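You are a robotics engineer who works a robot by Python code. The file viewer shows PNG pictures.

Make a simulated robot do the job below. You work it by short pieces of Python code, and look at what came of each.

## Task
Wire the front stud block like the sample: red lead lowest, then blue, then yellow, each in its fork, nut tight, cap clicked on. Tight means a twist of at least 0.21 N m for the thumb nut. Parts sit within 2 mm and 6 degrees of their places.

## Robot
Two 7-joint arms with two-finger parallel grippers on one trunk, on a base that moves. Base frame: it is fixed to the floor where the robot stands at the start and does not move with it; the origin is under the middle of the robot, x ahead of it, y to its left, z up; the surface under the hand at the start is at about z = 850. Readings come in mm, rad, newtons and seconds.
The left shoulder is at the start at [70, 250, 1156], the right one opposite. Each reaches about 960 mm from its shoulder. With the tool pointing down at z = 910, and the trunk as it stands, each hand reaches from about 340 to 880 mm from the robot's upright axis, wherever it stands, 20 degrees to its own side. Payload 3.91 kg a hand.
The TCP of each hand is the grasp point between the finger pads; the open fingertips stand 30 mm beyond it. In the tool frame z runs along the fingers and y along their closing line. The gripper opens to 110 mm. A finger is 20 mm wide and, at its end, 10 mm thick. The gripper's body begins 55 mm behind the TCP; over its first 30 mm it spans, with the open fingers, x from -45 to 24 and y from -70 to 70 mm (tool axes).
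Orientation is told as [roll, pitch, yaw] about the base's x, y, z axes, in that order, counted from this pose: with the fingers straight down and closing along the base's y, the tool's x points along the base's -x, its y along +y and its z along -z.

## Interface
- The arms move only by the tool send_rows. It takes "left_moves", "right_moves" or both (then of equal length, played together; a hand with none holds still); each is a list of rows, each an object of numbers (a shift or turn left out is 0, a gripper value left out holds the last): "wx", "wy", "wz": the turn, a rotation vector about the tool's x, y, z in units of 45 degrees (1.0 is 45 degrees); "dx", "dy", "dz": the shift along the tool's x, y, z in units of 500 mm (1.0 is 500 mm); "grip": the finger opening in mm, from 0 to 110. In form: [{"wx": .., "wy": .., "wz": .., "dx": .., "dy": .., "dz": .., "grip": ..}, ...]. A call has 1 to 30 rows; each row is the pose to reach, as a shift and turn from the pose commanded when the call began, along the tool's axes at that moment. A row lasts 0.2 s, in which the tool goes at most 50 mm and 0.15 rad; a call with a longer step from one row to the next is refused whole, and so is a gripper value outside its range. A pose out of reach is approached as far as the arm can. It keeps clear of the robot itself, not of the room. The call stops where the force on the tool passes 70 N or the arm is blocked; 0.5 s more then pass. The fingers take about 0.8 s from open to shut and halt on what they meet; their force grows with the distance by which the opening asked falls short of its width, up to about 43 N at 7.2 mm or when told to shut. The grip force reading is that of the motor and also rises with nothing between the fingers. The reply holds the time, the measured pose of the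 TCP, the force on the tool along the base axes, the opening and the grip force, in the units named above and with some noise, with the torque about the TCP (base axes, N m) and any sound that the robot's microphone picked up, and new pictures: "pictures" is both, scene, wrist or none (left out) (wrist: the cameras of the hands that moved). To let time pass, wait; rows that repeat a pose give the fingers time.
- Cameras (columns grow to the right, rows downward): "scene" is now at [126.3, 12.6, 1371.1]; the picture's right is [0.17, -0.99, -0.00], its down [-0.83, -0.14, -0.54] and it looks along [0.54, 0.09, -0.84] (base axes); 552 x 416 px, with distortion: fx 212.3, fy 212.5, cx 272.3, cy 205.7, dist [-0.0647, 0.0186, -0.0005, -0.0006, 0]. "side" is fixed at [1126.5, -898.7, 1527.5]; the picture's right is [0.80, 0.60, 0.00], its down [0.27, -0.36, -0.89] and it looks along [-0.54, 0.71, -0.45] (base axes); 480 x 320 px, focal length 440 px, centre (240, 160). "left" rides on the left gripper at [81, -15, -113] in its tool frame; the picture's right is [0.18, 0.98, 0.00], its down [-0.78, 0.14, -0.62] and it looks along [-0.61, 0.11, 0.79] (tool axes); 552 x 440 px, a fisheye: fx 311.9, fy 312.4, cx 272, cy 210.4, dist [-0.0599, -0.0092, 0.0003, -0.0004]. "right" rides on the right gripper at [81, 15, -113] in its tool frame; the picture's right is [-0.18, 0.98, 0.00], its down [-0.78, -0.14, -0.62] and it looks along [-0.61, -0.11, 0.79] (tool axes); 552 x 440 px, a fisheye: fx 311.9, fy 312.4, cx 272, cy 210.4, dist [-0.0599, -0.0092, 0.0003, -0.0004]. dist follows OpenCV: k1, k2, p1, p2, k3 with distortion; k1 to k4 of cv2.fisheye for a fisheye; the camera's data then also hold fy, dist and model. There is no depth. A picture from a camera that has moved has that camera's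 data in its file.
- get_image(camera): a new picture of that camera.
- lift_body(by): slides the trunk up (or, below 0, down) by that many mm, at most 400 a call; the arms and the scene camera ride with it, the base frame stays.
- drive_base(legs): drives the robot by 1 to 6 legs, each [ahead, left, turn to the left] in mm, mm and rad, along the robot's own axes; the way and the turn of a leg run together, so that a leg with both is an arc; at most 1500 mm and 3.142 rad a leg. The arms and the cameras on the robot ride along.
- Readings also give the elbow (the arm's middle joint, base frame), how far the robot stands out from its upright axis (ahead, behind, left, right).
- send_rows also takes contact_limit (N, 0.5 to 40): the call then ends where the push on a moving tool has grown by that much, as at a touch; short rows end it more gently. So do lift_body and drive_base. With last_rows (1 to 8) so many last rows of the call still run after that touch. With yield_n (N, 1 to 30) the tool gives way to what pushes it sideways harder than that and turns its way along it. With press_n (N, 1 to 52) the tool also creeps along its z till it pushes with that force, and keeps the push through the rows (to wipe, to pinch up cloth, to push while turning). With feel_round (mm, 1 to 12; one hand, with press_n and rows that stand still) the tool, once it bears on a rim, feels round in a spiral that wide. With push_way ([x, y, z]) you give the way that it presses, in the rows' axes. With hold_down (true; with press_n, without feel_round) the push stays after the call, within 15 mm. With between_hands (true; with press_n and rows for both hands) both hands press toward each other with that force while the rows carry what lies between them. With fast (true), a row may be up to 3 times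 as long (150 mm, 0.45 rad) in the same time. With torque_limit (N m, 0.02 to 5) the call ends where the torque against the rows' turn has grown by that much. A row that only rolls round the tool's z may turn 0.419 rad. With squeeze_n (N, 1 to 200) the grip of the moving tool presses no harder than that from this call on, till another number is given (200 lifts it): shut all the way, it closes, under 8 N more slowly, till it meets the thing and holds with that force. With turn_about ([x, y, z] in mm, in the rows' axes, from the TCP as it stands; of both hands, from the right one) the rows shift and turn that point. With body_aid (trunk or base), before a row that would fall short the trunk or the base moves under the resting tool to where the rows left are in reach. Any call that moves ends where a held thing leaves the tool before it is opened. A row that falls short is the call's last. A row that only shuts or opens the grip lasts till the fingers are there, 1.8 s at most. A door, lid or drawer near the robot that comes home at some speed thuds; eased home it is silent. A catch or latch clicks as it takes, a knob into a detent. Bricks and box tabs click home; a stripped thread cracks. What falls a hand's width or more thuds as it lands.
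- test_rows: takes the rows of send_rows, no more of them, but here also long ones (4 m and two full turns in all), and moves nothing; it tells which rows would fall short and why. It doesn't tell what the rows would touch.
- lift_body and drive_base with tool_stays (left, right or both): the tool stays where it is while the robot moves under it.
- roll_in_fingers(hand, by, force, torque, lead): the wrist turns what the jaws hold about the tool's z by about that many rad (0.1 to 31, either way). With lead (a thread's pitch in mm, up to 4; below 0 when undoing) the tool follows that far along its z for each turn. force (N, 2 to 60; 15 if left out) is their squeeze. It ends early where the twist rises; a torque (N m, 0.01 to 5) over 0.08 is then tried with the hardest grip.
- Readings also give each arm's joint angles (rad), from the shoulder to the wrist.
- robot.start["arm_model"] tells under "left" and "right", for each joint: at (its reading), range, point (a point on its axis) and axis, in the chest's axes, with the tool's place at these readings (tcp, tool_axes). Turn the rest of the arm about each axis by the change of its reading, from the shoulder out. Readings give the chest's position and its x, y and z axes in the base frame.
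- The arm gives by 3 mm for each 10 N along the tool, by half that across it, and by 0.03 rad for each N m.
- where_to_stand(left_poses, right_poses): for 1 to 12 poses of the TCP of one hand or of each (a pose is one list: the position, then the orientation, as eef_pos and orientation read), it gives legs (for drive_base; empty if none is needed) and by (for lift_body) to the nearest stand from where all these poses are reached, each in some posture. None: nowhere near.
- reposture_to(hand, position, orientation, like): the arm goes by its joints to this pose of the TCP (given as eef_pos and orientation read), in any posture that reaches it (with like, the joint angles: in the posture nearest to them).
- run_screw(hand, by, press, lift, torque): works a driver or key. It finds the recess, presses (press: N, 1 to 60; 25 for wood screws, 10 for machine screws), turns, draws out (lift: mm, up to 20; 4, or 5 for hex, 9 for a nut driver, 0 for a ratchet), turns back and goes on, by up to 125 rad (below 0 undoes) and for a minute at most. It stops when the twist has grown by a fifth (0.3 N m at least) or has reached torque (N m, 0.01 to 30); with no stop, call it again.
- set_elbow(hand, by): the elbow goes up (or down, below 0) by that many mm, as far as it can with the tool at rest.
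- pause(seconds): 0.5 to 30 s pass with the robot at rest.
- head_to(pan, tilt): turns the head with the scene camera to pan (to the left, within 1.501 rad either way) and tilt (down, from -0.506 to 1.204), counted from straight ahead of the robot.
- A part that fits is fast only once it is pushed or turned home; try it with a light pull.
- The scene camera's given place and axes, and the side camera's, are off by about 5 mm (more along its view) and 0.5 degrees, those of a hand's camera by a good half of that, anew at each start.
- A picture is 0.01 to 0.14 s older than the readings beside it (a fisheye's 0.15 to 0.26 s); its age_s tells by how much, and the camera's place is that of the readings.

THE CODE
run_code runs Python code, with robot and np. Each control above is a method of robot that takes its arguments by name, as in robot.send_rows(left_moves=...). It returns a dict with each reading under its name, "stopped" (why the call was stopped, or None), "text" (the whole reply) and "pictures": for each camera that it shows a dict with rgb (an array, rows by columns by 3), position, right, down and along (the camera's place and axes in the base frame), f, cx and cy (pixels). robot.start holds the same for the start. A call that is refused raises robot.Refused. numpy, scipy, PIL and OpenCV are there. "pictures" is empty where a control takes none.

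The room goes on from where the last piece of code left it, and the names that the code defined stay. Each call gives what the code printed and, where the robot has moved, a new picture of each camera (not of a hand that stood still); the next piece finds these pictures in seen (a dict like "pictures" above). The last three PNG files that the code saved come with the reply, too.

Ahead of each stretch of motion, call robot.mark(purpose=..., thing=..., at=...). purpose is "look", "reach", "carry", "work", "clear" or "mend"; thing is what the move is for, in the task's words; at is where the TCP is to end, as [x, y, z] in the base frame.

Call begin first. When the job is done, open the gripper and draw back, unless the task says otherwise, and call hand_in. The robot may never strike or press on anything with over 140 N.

Request:
begin()

```text
The code runs in /workdir/runs/start0.
time_s: 0.0
left_eef_pos: [551.4, 207.7, 1120.4]
left_orientation: [-0.002, 0.002, 0.0]
left_wrist_force: [0.2, 0.2, -0.8]
left_ft_torque: [0.01, 0.01, 0.01]
left_finger_gap: 109.7
left_grasp_force: 0.1
left_joint angles: [1.534, 0.719, -1.096, 1.827, -1.482, 2.011, -2.021]
left_elbow: [386.0, 498.8, 1152.3]
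right_eef_pos: [394.4, -156.3, 1137.7]
right_orientation: [-0.001, 0.001, 0.0]
right_wrist_force: [-0.6, 0.5, 0.1]
right_ft_torque: [-0.01, 0.01, 0.01]
right_finger_gap: 110.0
right_grasp_force: 0.0
right_joint angles: [1.566, 0.681, -1.004, 2.232, -1.206, 2.009, -1.51]
right_elbow: [390.5, -492.1, 1166.8]
trunk travel left (down, up): [-591.0, 349.0]
robot x, y, heading: [0.5, 4.2, 0.002]
stands out: [604.0, 290.0, 584.0, 571.0]
chest position: [4.2, -0.9, 1155.8]
chest axes: [[1.0, 0.0, -0.0039], [0.0, 1.0, -0.0001], [0.0039, 0.0001, 1.0]]
head pan, tilt: [0.173, 0.993]
at 0 s; pictures: scene, right, left, side
```

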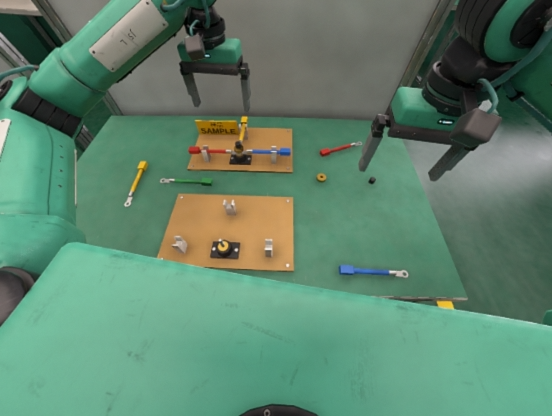

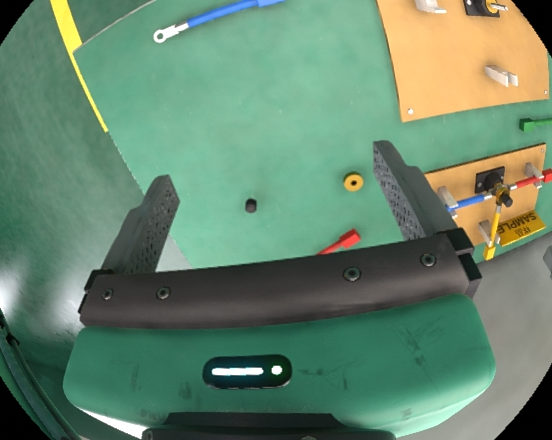

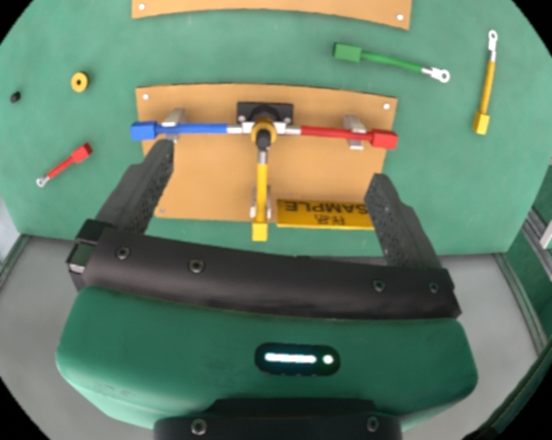

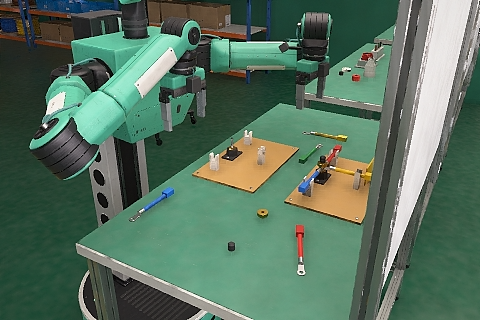

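```python
import cv2, os
from PIL import Image
S=robot.start
print(S.keys())
for k,p in S['pictures'].items():
    print(k,{a:(b if a!='rgb' else b.shape) for a,b in p.items()})
print(S['arm_model'])
def crop(p,box,s,name):
    im=p['rgb'] if isinstance(p,dict) else p
    x0,y0,x1,y1=box
    c=cv2.resize(np.asarray(im)[y0:y1,x0:x1],None,fx=s,fy=s,interpolation=cv2.INTER_CUBIC)
    Image.fromarray(c).save(name)
crop(S['pictures']['scene'],(110,100,430,300),4,'a.png')
crop(S['pictures']['left'],(110,60,430,260),4,'b.png')
crop(S['pictures']['side'],(110,110,400,290),4,'c.png')
```

```text
dict_keys(['stopped', 'text', 'time_s', 'left_eef_pos', 'left_orientation', 'left_wrist_force', 'left_ft_torque', 'left_finger_gap', 'left_grasp_force', 'left_joint angles', 'left_elbow', 'right_eef_pos', 'right_orientation', 'right_wrist_force', 'right_ft_torque', 'right_finger_gap', 'right_grasp_force', 'right_joint angles', 'right_elbow', 'trunk travel left (down, up)', 'robot x, y, heading', 'stands out', 'chest position', 'chest axes', 'head pan, tilt', 'pictures', 'arm_model'])
scene {'position': array([ 126.3,   12.6, 1371.1]), 'right': array([ 1.722e-01, -9.851e-01, -5.000e-04]), 'down': array([-0.8269, -0.1443, -0.5436]), 'along': array([ 0.5354,  0.0941, -0.8394]), 'f': 212.3, 'cx': 272.3, 'cy': 205.7, 'fy': 212.5, 'dist': array([-0.0647,  0.0186, -0.0005, -0.0006,  0.    ]), 'model': 'radial', 'age_s': 0.101, 'rgb': (416, 552, 3)}
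right {'position': array([ 314.2, -140.7, 1250.1]), 'right': array([1.774e-01, 9.841e-01, 5.000e-04]), 'down': array([ 0.777 , -0.1405,  0.6137]), 'along': array([ 0.604 , -0.1085, -0.7896]), 'f': 311.9, 'cx': 272.0, 'cy': 210.4, 'fy': 312.4, 'dist': array([-0.0599, -0.0092,  0.0003, -0.0004]), 'model': 'fisheye', 'age_s': 0.226, 'rgb': (440, 552, 3)}
left {'position': array([ 469.2,  193.8, 1233.5]), 'right': array([-1.783e-01,  9.840e-01, -7.000e-04]), 'down': array([0.776 , 0.1411, 0.6148]), 'along': array([ 0.605 ,  0.1091, -0.7887]), 'f': 311.9, 'cx': 272.0, 'cy': 210.4, 'fy': 312.4, 'dist': array([-0.0599, -0.0092,  0.0003, -0.0004]), 'model': 'fisheye', 'age_s': 0.19, 'rgb': (440, 552, 3)}
side {'position': array([1126.5, -898.7, 1527.5]), 'right': array([0.799 , 0.6014, 0.    ]), 'down': array([ 0.2709, -0.3599, -0.8928]), 'along': array([-0.5369,  0.7133, -0.4505]), 'f': 439.6, 'cx': 240.0, 'cy': 160.0, 'age_s': 0.084, 'rgb': (320, 480, 3)}
{'left': {'at': [1.53414, 0.7196, -1.09694, 1.82649, -1.48144, 2.01114, -2.02161], 'range': [[-1.15192, 2.96706], [-0.40143, 2.56563], [-2.56563, 2.56563], [0.03491, 2.51327], [-2.86234, 2.86234], [-2.00713, 2.00713], [-3.00197, 3.00197]], 'point': [[65.5, 174.2, 0.6], [65.5, 249.8, 0.6], [155.7, 328.9, -2.3], [378.2, 500.1, -0.5], [442.2, 413.1, 52.0], [540.6, 208.2, 159.9], [541.0, 208.2, 104.9]], 'axis': [[0.0, -1.0, -0.0001], [0.0328, -0.0001, 0.9995], [-0.7517, -0.6591, 0.0246], [0.2714, -0.3431, -0.8992], [-0.3914, 0.8142, -0.4288], [0.9, 0.4359, 0.0061], [-0.0067, -0.0002, 1.0]], 'slides': [False, False, False, False, False, False, False], 'tcp': [541.9, 208.2, -30.1], 'tool_axes': [[-1.0, -0.0002, -0.0067], [-0.0002, 1.0, 0.0002], [0.0067, 0.0002, -1.0]]}, 'right': {'at': [1.56626, 0.67998, -1.00409, 2.23175, -1.20655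, 2.00905, -1.50936], 'range': [[-1.15192, 2.96706], [-0.40143, 2.56563], [-2.56563, 2.56563], [0.03491, 2.51327], [-2.86234, 2.86234], [-2.00713, 2.00713], [-3.00197, 3.00197]], 'point': [[65.5, -174.6, 0.6], [65.5, -250.2, 0.6], [158.8, -325.6, 0.5], [387.2, -488.5, 11.1], [399.1, -383.4, 67.8], [384.4, -156.0, 174.5], [384.8, -156.0, 119.5]], 'axis': [[0.0, -1.0, -0.0001], [-0.0006, 0.0001, -1.0], [0.7776, -0.6287, -0.0006], [-0.337, -0.4176, 0.8438], [-0.0584, 0.9038, 0.4239], [-0.9981, -0.0614, -0.0067], [0.0067, -0.0001, -1.0]], 'slides': [False, False, False, False, False, False, False], 'tcp': [385.7, -156.0, -15.5], 'tool_axes': [[-1.0, 0.0, -0.0067], [0.0, 1.0, -0.0001], [0.0067, -0.0001, -1.0]]}}
at 0 s; pictures: a.png, b.png, c.png
```

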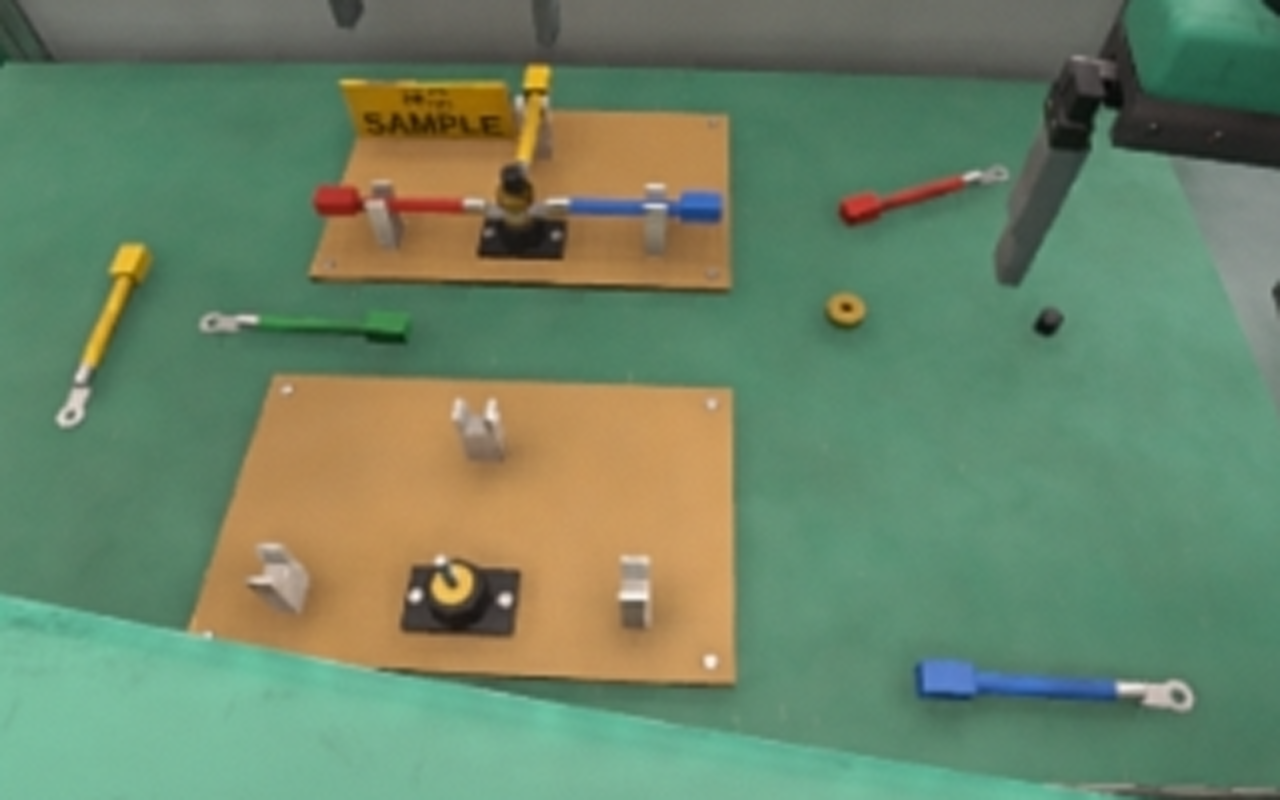

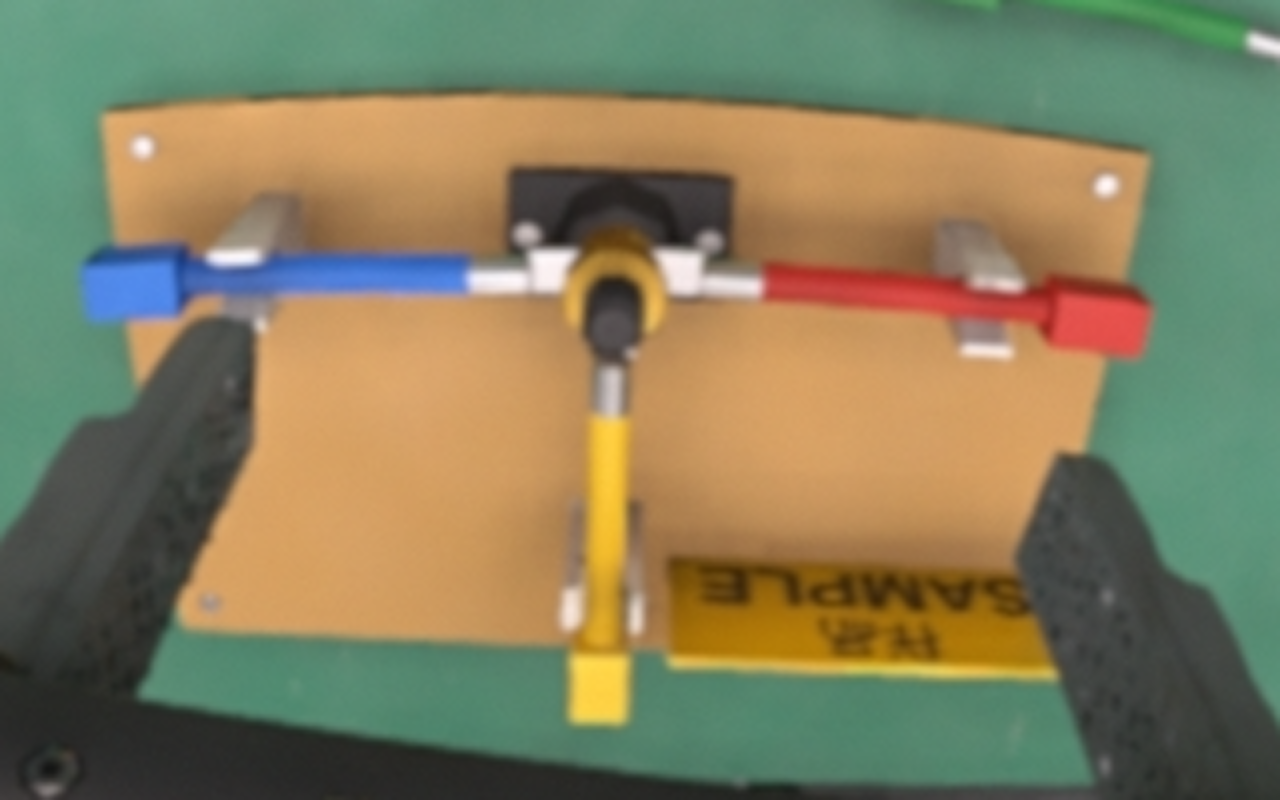

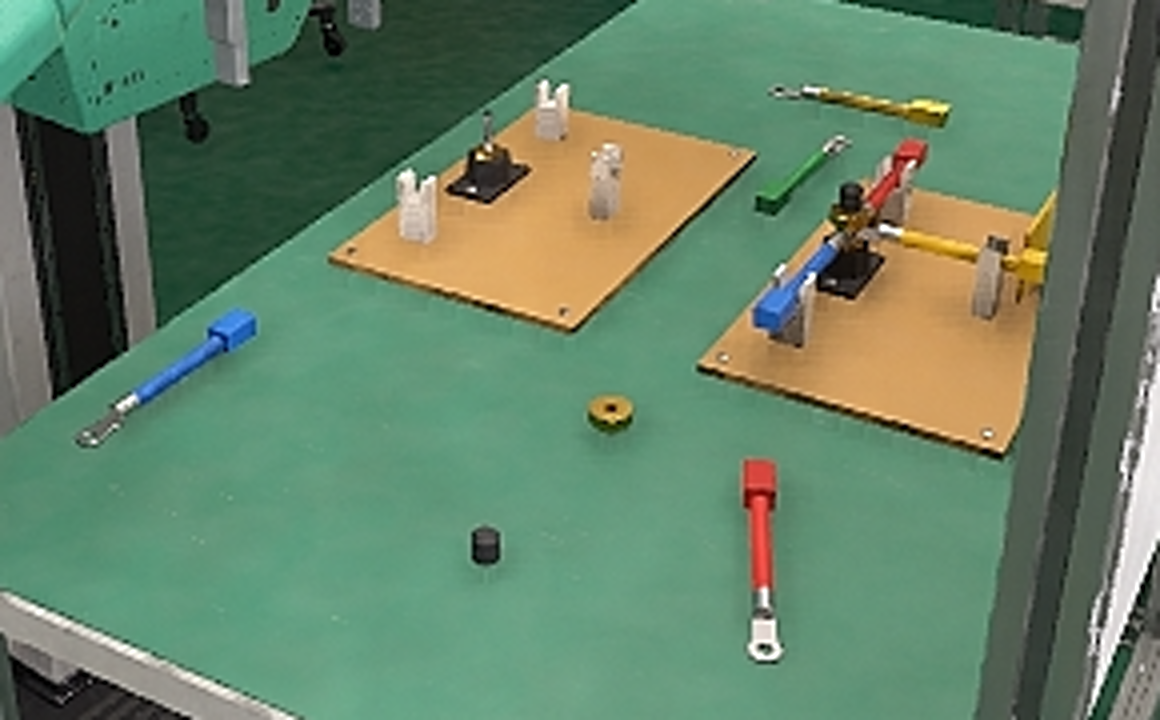

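```python
from scipy.spatial.transform import Rotation as Rot
from scipy.optimize import least_squares
def getp(cam):
    r=robot.get_image(camera=cam)
    return r['pictures'][cam]
def avg(cam,n=8):
    ps=[getp(cam) for _ in range(n)]
    p=dict(ps[-1]); p['rgbf']=np.mean([q['rgb'].astype(float) for q in ps],0); p['rgb']=np.clip(p['rgbf']+.5,0,255).astype(np.uint8)
    for k in ['position','right','down','along']: p[k]=np.mean([q[k] for q in ps],0)
    return p
def KK(p): return np.array([[p['f'],0,p['cx']],[0,p.get('fy',p['f']),p['cy']],[0,0,1.]])
def RR(p):
    M=np.array([p['right'],p['down'],p['along']]).T
    u,s,v=np.linalg.svd(M); return u@v
def ray(p,uv):
    uv=np.array(uv,float).reshape(-1,1,2); m=p.get('model')
    if m=='fisheye': n=cv2.fisheye.undistortPoints(uv,KK(p),np.array(p['dist']))
    elif m=='radial': n=cv2.undistortPointsIter(uv,KK(p),np.array(p['dist']),None,None,(3,100,1e-9))
    else: n=cv2.undistortPoints(uv,KK(p),None)
    n=n.reshape(-1,2); d=np.c_[n,np.ones(len(n))]@RR(p).T
    d/=np.linalg.norm(d,axis=1)[:,None]
    return d[0] if len(d)==1 else d
def proj(p,X):
    X=np.array(X,float).reshape(-1,3); c=(X-p['position'])@RR(p); m=p.get('model')
    x=c[:,0]/c[:,2]; y=c[:,1]/c[:,2]
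    if m=='fisheye':
        r=np.hypot(c[:,0],c[:,1])+1e-12; th=np.arctan2(r,c[:,2]); k=p['dist']
        td=th*(1+k[0]*th**2+k[1]*th**4+k[2]*th**6+k[3]*th**8); x=c[:,0]/r*td; y=c[:,1]/r*td
    elif m=='radial':
        k1,k2,p1,p2,k3=p['dist']; r2=x*x+y*y; f=1+k1*r2+k2*r2**2+k3*r2**3
        x,y=x*f+2*p1*x*y+p2*(r2+2*x*x), y*f+p1*(r2+2*y*y)+2*p2*x*y
    o=np.c_[x*p['f']+p['cx'],y*p.get('fy',p['f'])+p['cy']]
    return o[0] if len(o)==1 else o
def onz(p,uv,z):
    d=ray(p,uv); t=(z-p['position'][2])/d[...,2]
    return p['position']+d*np.array(t)[...,None]
def tri(obs):
    A=np.zeros((3,3));b=np.zeros(3)
    for p,uv in obs:
        d=ray(p,uv);M=np.eye(3)-np.outer(d,d);A+=M;b+=M@p['position']
    X=np.linalg.solve(A,b)
    r=least_squares(lambda X:np.concatenate([proj(p,X)-uv for p,uv in obs]),X)
    return r.x, r.fun
from PIL import ImageDraw
def zoom(p,box,s,name=None,pts=None,step=10,gam=1.0):
    im=p['rgb']; x0,y0,x1,y1=box
    c=cv2.resize(np.asarray(im)[y0:y1,x0:x1],None,fx=s,fy=s,interpolation=cv2.INTER_CUBIC)
    if gam!=1: c=(255*(c/255.)**gam).astype(np.uint8)
    I=Image.fromarray(c); d=ImageDraw.Draw(I)
    for x in range((x0+step-1)//step*step,x1,step):
        X=(x-x0+.5)*s; d.line([X,0,X,8],fill=(255,255,255)); d.text((X+2,8),str(x),fill=(255,255,255))
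    for y in range((y0+step-1)//step*step,y1,step):
        Y=(y-y0+.5)*s; d.line([0,Y,8,Y],fill=(255,255,255)); d.text((10,Y-5),str(y),fill=(255,255,255))
    if pts is not None:
        for u,v in np.array(pts).reshape(-1,2):
            X=(u-x0+.5)*s;Y=(v-y0+.5)*s; d.ellipse([X-1.5,Y-1.5,X+1.5,Y+1.5],fill=(255,0,255))
    if name: I.save(name)
    return I
np.set_printoptions(precision=2,suppress=True,linewidth=160)
P0={c:avg(c,10) for c in ['scene','left','right','side']}
print(robot.get_image(camera='left')['text'])
zoom(P0['right'],(130,0,552,280),3,'a.png',step=20)
zoom(P0['left'],(0,0,552,260),3,'b.png',step=20)
zoom(P0['scene'],(150,180,310,280),9,'c.png')
```

```text
taken
at 0 s; pictures: a.png, b.png, c.png
```

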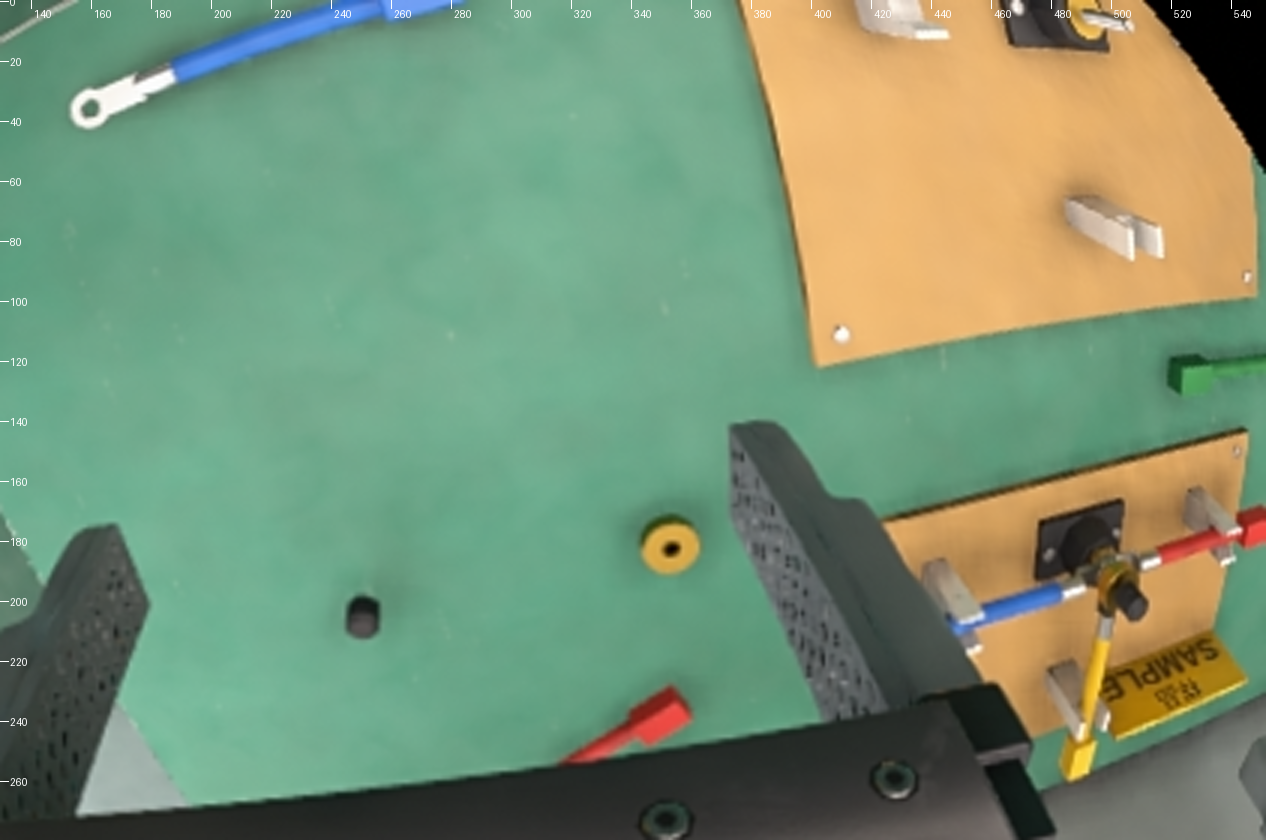

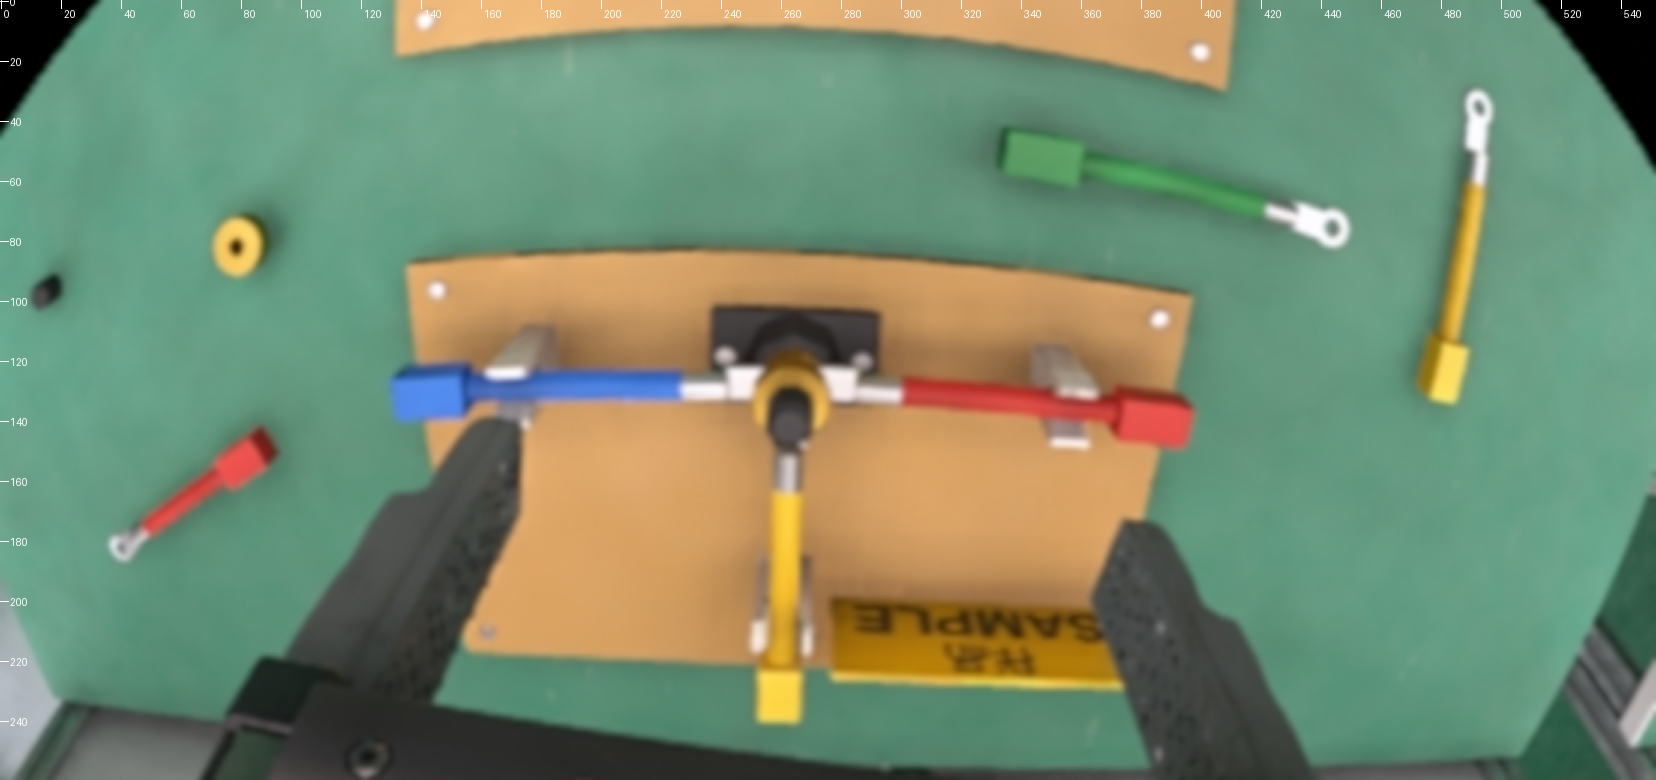

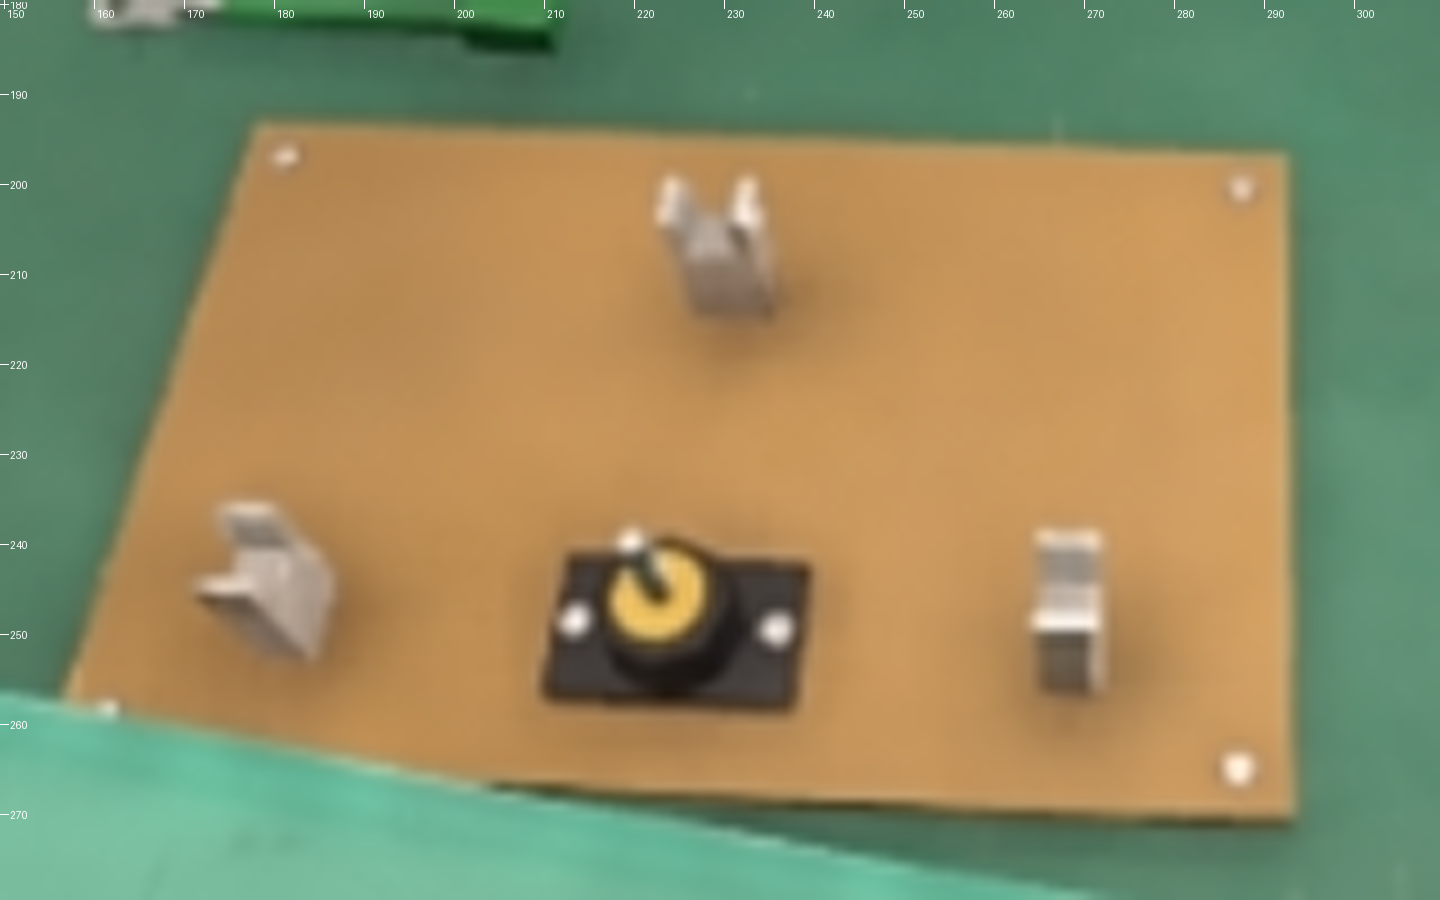

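```python
zoom(P0['side'],(180,120,380,230),8,'a.png')
zoom(P0['scene'],(115,110,385,215),6,'b.png')
zoom(P0['side'],(120,180,320,285),8,'c.png')
```

```text
at 0 s; pictures: a.png, b.png, c.png
```

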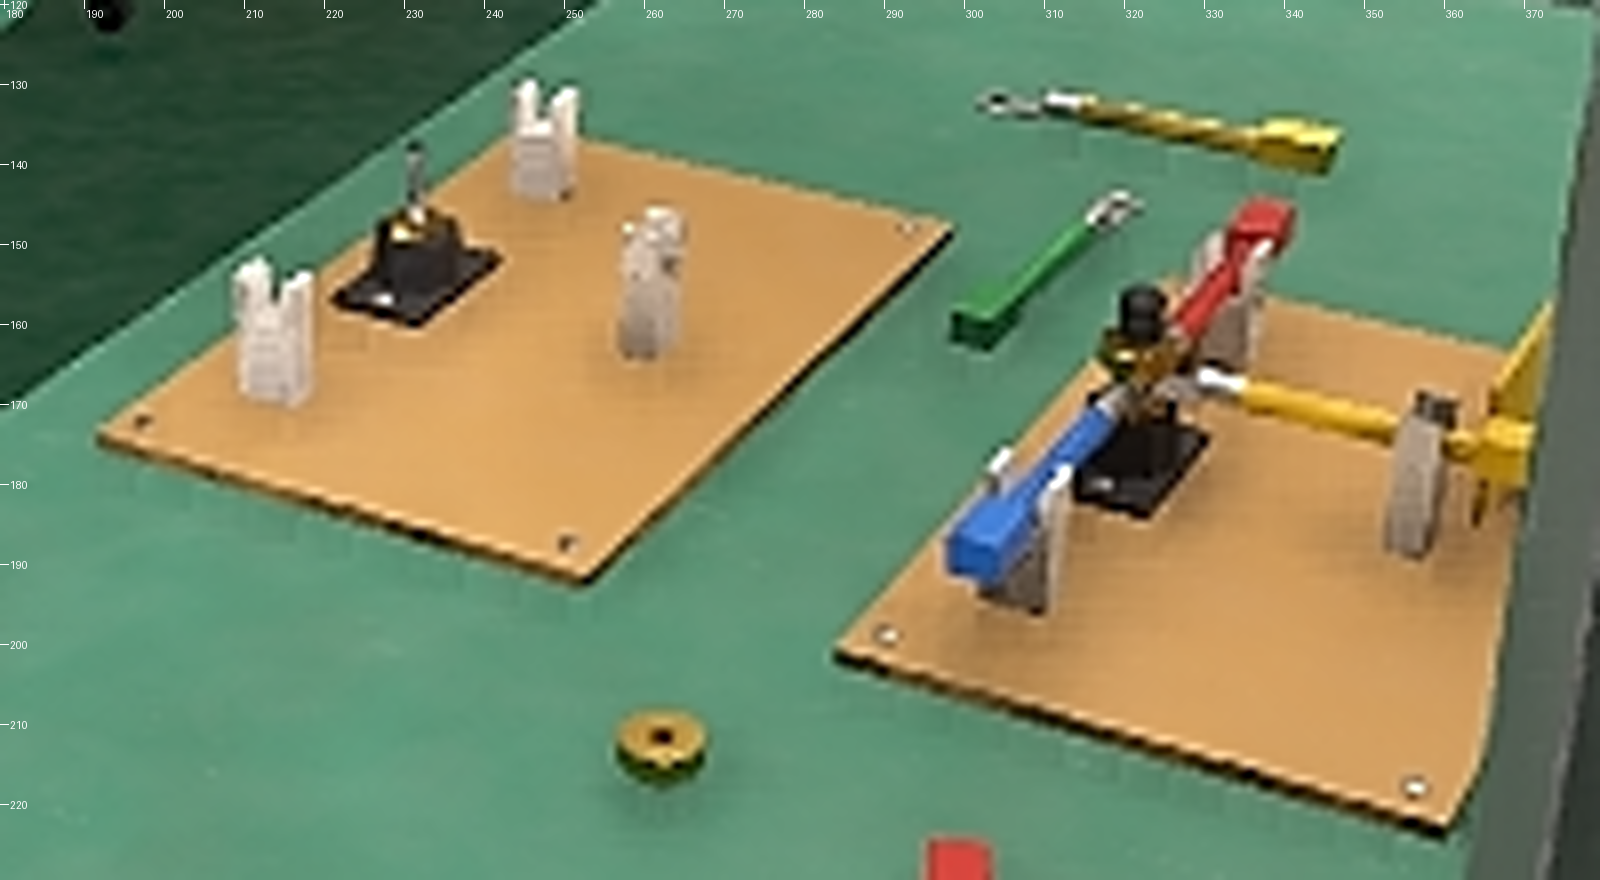

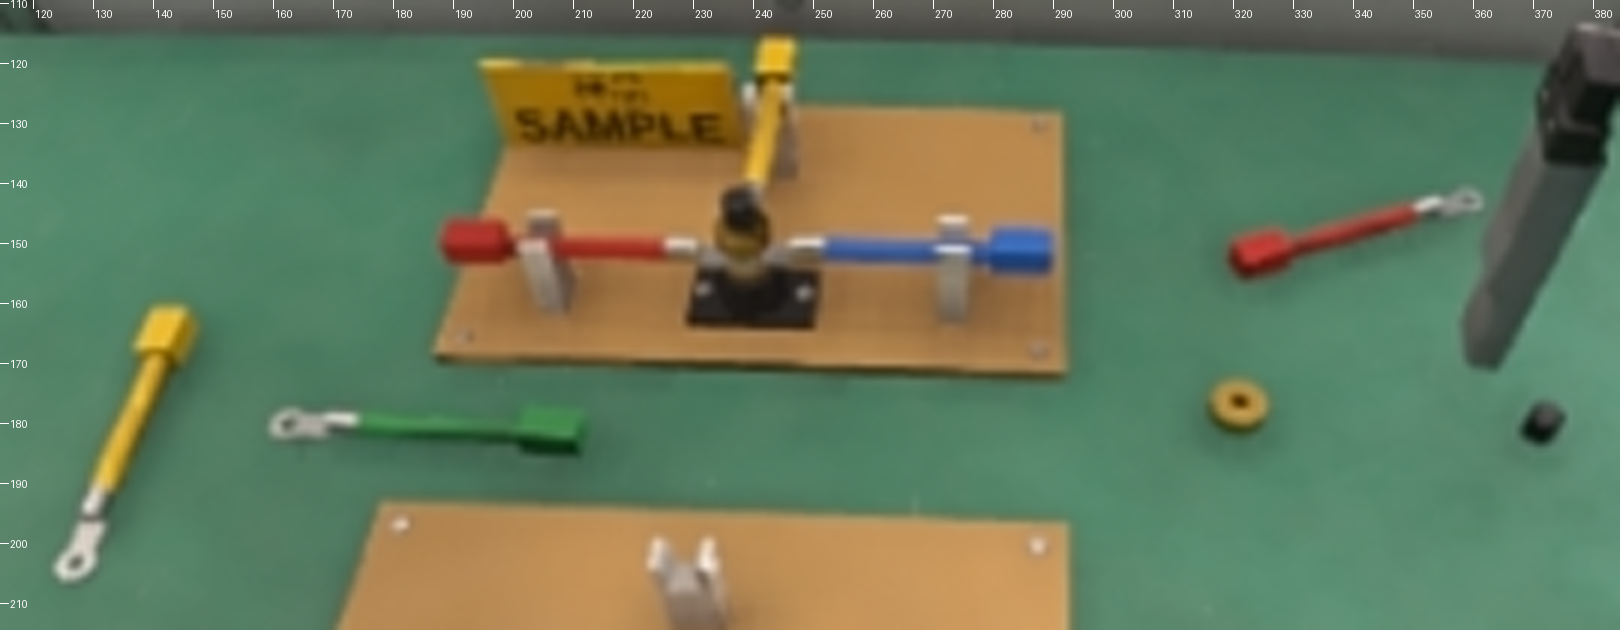

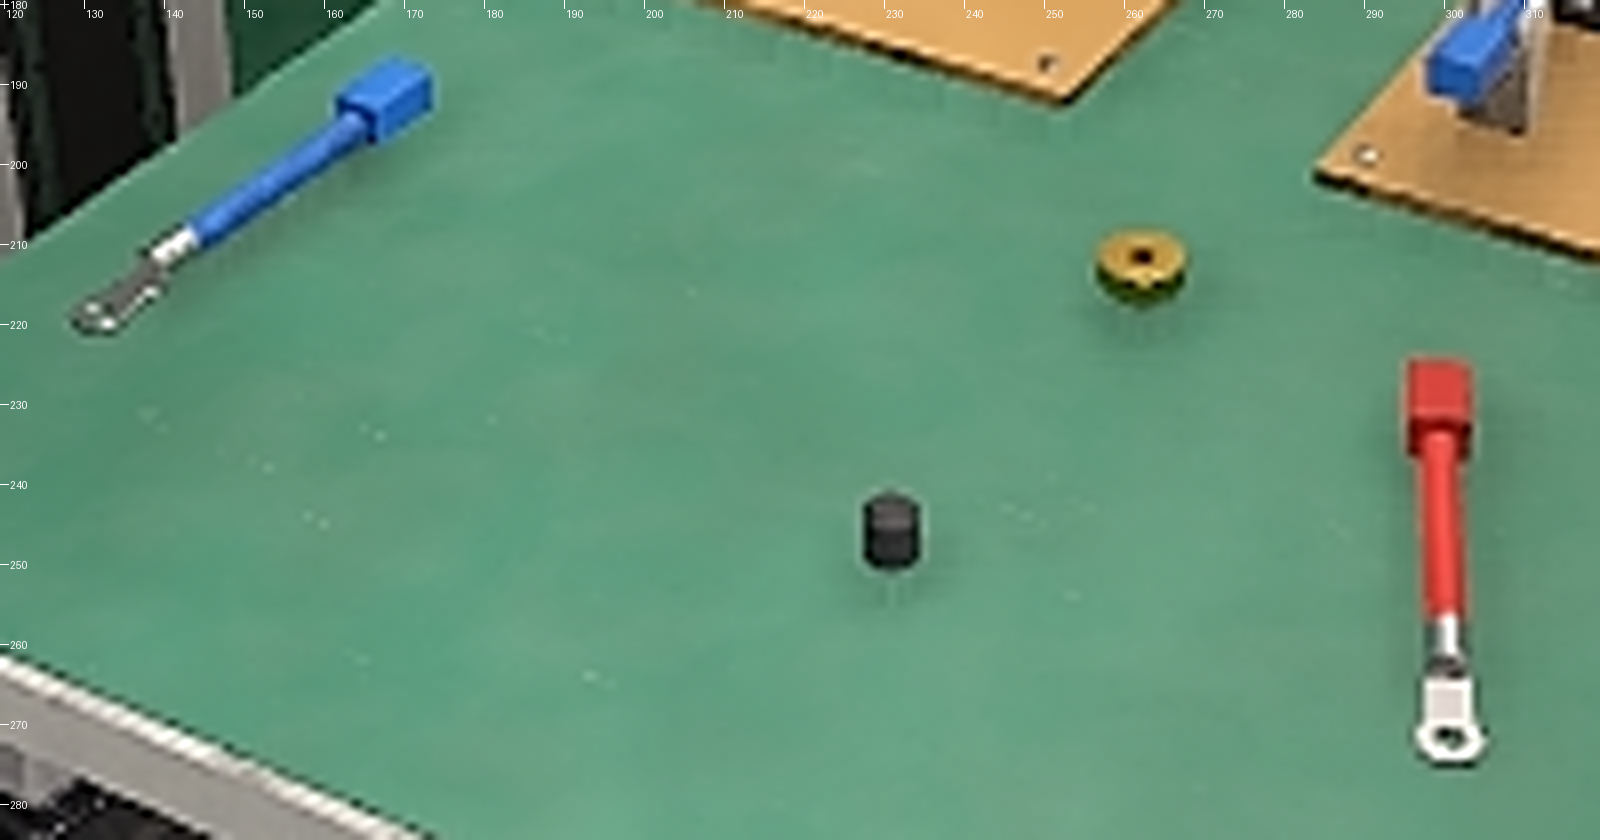

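```python
def Z(x0,y0,s): return lambda X,Y:np.array([x0+X/s-.5,y0+Y/s-.5])
sa=Z(180,120,8); sb=Z(115,110,6); sc=Z(120,180,8); ra=Z(130,0,3); lb=Z(0,0,3); sd=Z(150,180,9); s0=Z(110,100,4)
OBS={
'fFR':{'scene':sd(1241,188),'side':sa(568,543),'right':ra(841,334),'left':lb(425,21)},
'fFL':{'scene':sd(286,156),'side':sa(909,227),'right':ra(1247,277),'left':lb(1200,52)},
'fNR':{'scene':sd(1239,768),'side':sa(142,421)},
'sNR':{'scene':sb(1039,350),'side':sa(886,634),'left':lb(437,290)},
'sNL':{'scene':sb(463,336),'right':ra(1237,451),'left':lb(1159,319)},
'sFR':{'scene':sb(1039,125),'side':sa(1414,787),'left':lb(487,631)},
'nut':{'scene':sb(1240,401),'side':sa(662,736),'right':ra(671,549),'left':lb(236,247)},
'cap':{'scene':sb(1543,423),'side':sc(891,532),'right':ra(363,617),'left':lb(46,292)},
'yring':{'scene':sb(75,563),'side':sa(996,103),'left':lb(1478,107)},
'gring':{'scene':sb(289,424),'left':lb(1332,228)},
'rring':{'scene':sb(1465,201),'side':sc(1449,738),'left':lb(123,546)},
'bring':{'scene':s0(1176,696),'side':sc(96,317),'right':ra(90,108)},
'studtop':{'scene':sd(631,541),'side':sa(415,148),'right':ra(1128,26)},
'bsR':{'scene':sd(777,629),'side':sa(383,299),'right':ra(1017,7)},
'ssR':{'scene':sb(804,292),'side':sa(1102,484),'right':ra(1048,554),'left':lb(725,356)},
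'ssL':{'scene':sb(703,289),'right':ra(1113,523),'left':lb(862,360)},
'scap':{'scene':sb(738,198),'side':sa(1143,297),'right':ra(1135,607),'left':lb(789,430)},
'cFR':{'scene':sd(1290,153),'side':sa(586,577),'right':ra(818,367),'left':lb(395,57)},
'cFL':{'scene':sd(255,122),'side':sa(953,224),'right':ra(1257,296),'left':lb(1227,91)},
}
def adj(p,d):
    q=dict(p); R=RR(p); R2=R@Rot.from_rotvec(d[3:]).as_matrix()
    q['position']=p['position']+R@d[:3]; q['right'],q['down'],q['along']=R2.T; return q
cams=['scene','side','left','right']; names=list(OBS)
X0=np.array([tri([(P0[c],uv) for c,uv in OBS[n].items()])[0] for n in names])
def res(v):
    D=v[:24].reshape(4,6); X=v[24:].reshape(-1,3); r=[]
    Q={c:adj(P0[c],D[i]) for i,c in enumerate(cams)}
    for n,x in zip(names,X):
        for c,uv in OBS[n].items(): r+=list((proj(Q[c],x)-uv)/.35)
    for i,c in enumerate(cams):
        k=1 if i<2 else .55
        r+=list(D[i,:3]/(np.array([3,3,5])*k))+list(D[i,3:]/(.006*k))
    return np.array(r)
o=least_squares(res,np.r_[np.zeros(24),X0.ravel()],x_scale='jac')
D0=dict(zip(cams,o.x[:24].reshape(4,6))); W=dict(zip(names,o.x[24:].reshape(-1,3)))
for c in cams: print(c,D0[c][:3],np.degrees(D0[c][3:]))
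Q0={c:adj(P0[c],D0[c]) for c in cams}
for n,x0 in zip(names,X0): print(n,x0,W[n],[np.round(np.linalg.norm(proj(Q0[c],W[n])-uv),2) for c,uv in OBS[n].items()])
```

```text
scene [-1.65 -0.82 -6.13] [-0.48  0.13  0.04]
side [1.59 3.06 2.66] [-0.11  0.15 -0.13]
left [-0.68  0.65 -2.16] [-0.07 -0.05 -0.17]
right [-0.04 -0.77  0.97] [-0.18 -0.09  0.07]
fFR [473.57  30.13 858.92] [474.82  28.41 857.41] [np.float64(0.16), np.float64(0.28), np.float64(0.21), np.float64(0.11)]
fFL [433.01 343.47 862.34] [433.39 344.73 858.38] [np.float64(0.28), np.float64(0.19), np.float64(0.31), np.float64(0.09)]
fNR [284.95   2.47 867.34] [284.2    3.75 858.11] [np.float64(0.01), np.float64(0.01)]
sNR [598.54  48.19 861.79] [601.39  45.25 857.82] [np.float64(0.15), np.float64(0.17), np.float64(0.11)]
sNL [557.75 359.56 862.84] [558.76 360.34 860.14] [np.float64(0.46), np.float64(0.28), np.float64(0.03)]
sFR [786.29  71.72 860.58] [791.13  69.43 857.35] [np.float64(0.08), np.float64(0.18), np.float64(0.14)]
nut [577.56 -62.62 865.37] [579.76 -64.61 863.65] [np.float64(0.08), np.float64(0.13), np.float64(0.26), np.float64(0.22)]
cap [ 596.05 -224.46  859.84] [ 598.99 -226.86  857.72] [np.float64(0.14), np.float64(0.17), np.float64(0.16), np.float64(0.09)]
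yring [387.66 498.29 858.97] [385.65 505.47 850.  ] [np.float64(0.32), np.float64(0.31), np.float64(0.24)]
gring [488.59 431.89 858.59] [488.43 436.4  851.07] [np.float64(0.16), np.float64(0.08)]
rring [ 771.71 -193.78  852.52] [ 776.11 -197.33  851.  ] [np.float64(0.19), np.float64(0.15), np.float64(0.03)]
bring [ 311.24 -286.31  855.31] [ 311.53 -288.66  850.22] [np.float64(0.23), np.float64(0.24), np.float64(0.12)]
studtop [295.06 160.95 931.21] [295.87 166.74 922.25] [np.float64(0.04), np.float64(0.23), np.float64(0.09)]
bsR [298.85 133.04 873.46] [299.62 138.06 863.71] [np.float64(0.13), np.float64(0.07), np.float64(0.08)]
ssR [613.38 179.64 868.24] [616.1  178.86 864.74] [np.float64(0.11), np.float64(0.22), np.float64(0.72), np.float64(0.55)]
ssL [606.49 237.52 862.38] [607.86 236.85 860.42] [np.float64(1.14), np.float64(1.46), np.float64(0.59)]
scap [610.93 208.46 933.7 ] [613.73 208.09 930.23] [np.float64(0.22), np.float64(0.53), np.float64(0.54), np.float64(0.48)]
cFR [490.21  17.44 858.06] [491.59  15.68 856.51] [np.float64(0.34), np.float64(0.22), np.float64(0.19), np.float64(0.13)]
cFL [445.51 360.3  860.94] [446.02 361.95 856.66] [np.float64(0.31), np.float64(0.11), np.float64(0.27), np.float64(0.03)]
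at 0 s; pictures: none, as the robot has not moved
```

```python
Q=Q0
def T(**k): 
    X,f=tri([(Q[c],uv) for c,uv in k.items()]); return X,np.abs(f).max().round(2)
print('board axis', np.degrees(np.arctan2(*(W['fFL']-W['fFR'])[[1,0]])),np.degrees(np.arctan2(*(W['fFR']-W['fNR'])[[1,0]])),np.degrees(np.arctan2(*(W['sNL']-W['sNR'])[[1,0]])))
print('sample blue plug top',T(left=lb(427,398),scene=sb(1021,246),side=sa(988,520)))
print('sample red plug top',T(left=lb(1155,421),scene=sb(472,235),side=sa(1260,213)))
print('sample yel plug top',T(left=lb(779,698),scene=sb(776,52),right=ra(1080,762)))
print('fork R near prong',T(scene=sd(1065,621),side=sa(252,266)))
print('fork R far prong',T(scene=sd(1068,538),side=sa(298,279),right=ra(932,34)))
print('fork L near prong',T(scene=sd(225,586),side=sa(524,87)))
print('fork L far prong',T(scene=sd(247,510),side=sa(565,95)))
print('fork F L prong',T(scene=sd(670,200),side=sa(662,214),right=ra(1160,243)))
print('fork F R prong',T(scene=sd(745,202),side=sa(640,232),right=ra(1130,246)))
print('red plug top',T(scene=sb(1260,248),side=sc(1439,389),left=lb(240,463),right=ra(663,720)))
print('blue plug top',T(scene=s0(948,678),side=sc(385,86)))
print('yellow plug top',T(scene=sb(161,326),side=sa(1298,131),left=lb(1447,374)))
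print('red plug corners',onz(Q['side'],[sc(1407,360),sc(1470,361),sc(1472,420),sc(1408,420)],866))
print('red ring edges',onz(Q['side'],[sc(1414,738),sc(1486,738),sc(1449,764),sc(1449,680)],852))
print('red cable',onz(Q['side'],[sc(1424,560),sc(1463,560),sc(1446,615)],856))
print('blue ring',onz(Q['right'],[ra(70,111),ra(90,88),ra(90,129),ra(90,99),ra(90,117),ra(140,88),ra(173,73),ra(382,8),ra(465,0)],852))
print('nut',onz(Q['right'],[ra(642,549),ra(700,549),ra(662,549),ra(681,549)],862))
print('cap',onz(Q['right'],[ra(346,617),ra(380,617)],860))
print('cap top',T(side=sc(891,511),right=ra(362,625),scene=sb(1547,414)))
print('sample red',onz(Q['left'],[lb(790,385),lb(903,391),lb(1115,414),lb(1193,424)],895))
zoom(P0['left'],(120,90,410,250),5,'a.png')
zoom(P0['right'],(400,0,552,100),9,'b.png')
zoom(P0['right'],(420,140,552,265),8,'c.png')
```

```text
board axis 97.46149427502361 7.371408789406256 97.70532846315297
sample blue plug top (array([630.89,  60.74, 907.31]), np.float64(0.76))
sample red plug top (array([591.18, 354.01, 904.25]), np.float64(0.56))
sample yel plug top (array([760.15, 226.6 , 911.54]), np.float64(0.72))
fork R near prong (array([298.73,  54.48, 910.63]), np.float64(0.34))
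fork R far prong (array([321.08,  56.84, 910.02]), np.float64(0.3))
fork L near prong (array([270.71, 275.84, 905.59]), np.float64(0.24))
fork L far prong (array([292.01, 278.1 , 906.65]), np.float64(0.16))
fork F L prong (array([404.99, 191.1 , 914.29]), np.float64(0.46))
fork F R prong (array([408.53, 169.  , 913.79]), np.float64(0.48))
red plug top (array([698.2 , -71.69, 864.55]), np.float64(0.34))
blue plug top (array([ 296.24, -139.96,  863.86]), np.float64(0.36))
yellow plug top (array([531.76, 528.01, 865.5 ]), np.float64(0.26))
red plug corners [[683.33 -65.3  866.  ]
 [699.73 -53.56 866.  ]
 [715.98 -80.93 866.  ]
 [700.01 -93.02 866.  ]]
red ring edges [[ 768.62 -204.68  852.  ]
 [ 784.79 -192.45  852.  ]
 [ 781.84 -208.06  852.  ]
 [ 764.14 -177.26  852.  ]]
red cable [[ 733.14 -138.75  856.  ]
 [ 742.46 -131.69  856.  ]
 [ 751.19 -157.    856.  ]]
blue ring [[ 309.75 -297.49  852.  ]
 [ 302.35 -285.71  852.  ]
 [ 321.48 -290.59  852.  ]
 [ 307.5  -287.    852.  ]
 [ 315.9  -289.14  852.  ]
 [ 310.24 -263.74  852.  ]
 [ 308.07 -248.01  852.  ]
 [ 301.43 -157.11  852.  ]
 [ 303.84 -123.47  852.  ]]
nut [[578.85 -79.58 862.  ]
 [583.72 -49.13 862.  ]
 [580.53 -69.21 862.  ]
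 [582.12 -59.23 862.  ]]
cap [[ 595.6  -235.35  860.  ]
 [ 598.81 -217.83  860.  ]]
cap top (array([ 598.54, -226.65,  865.22]), np.float64(0.29))
sample red [[611.44 207.06 895.  ]
 [605.63 251.21 895.  ]
 [595.8  339.79 895.  ]
 [591.22 376.1  895.  ]]
at 0 s; pictures: a.png, b.png, c.png
```

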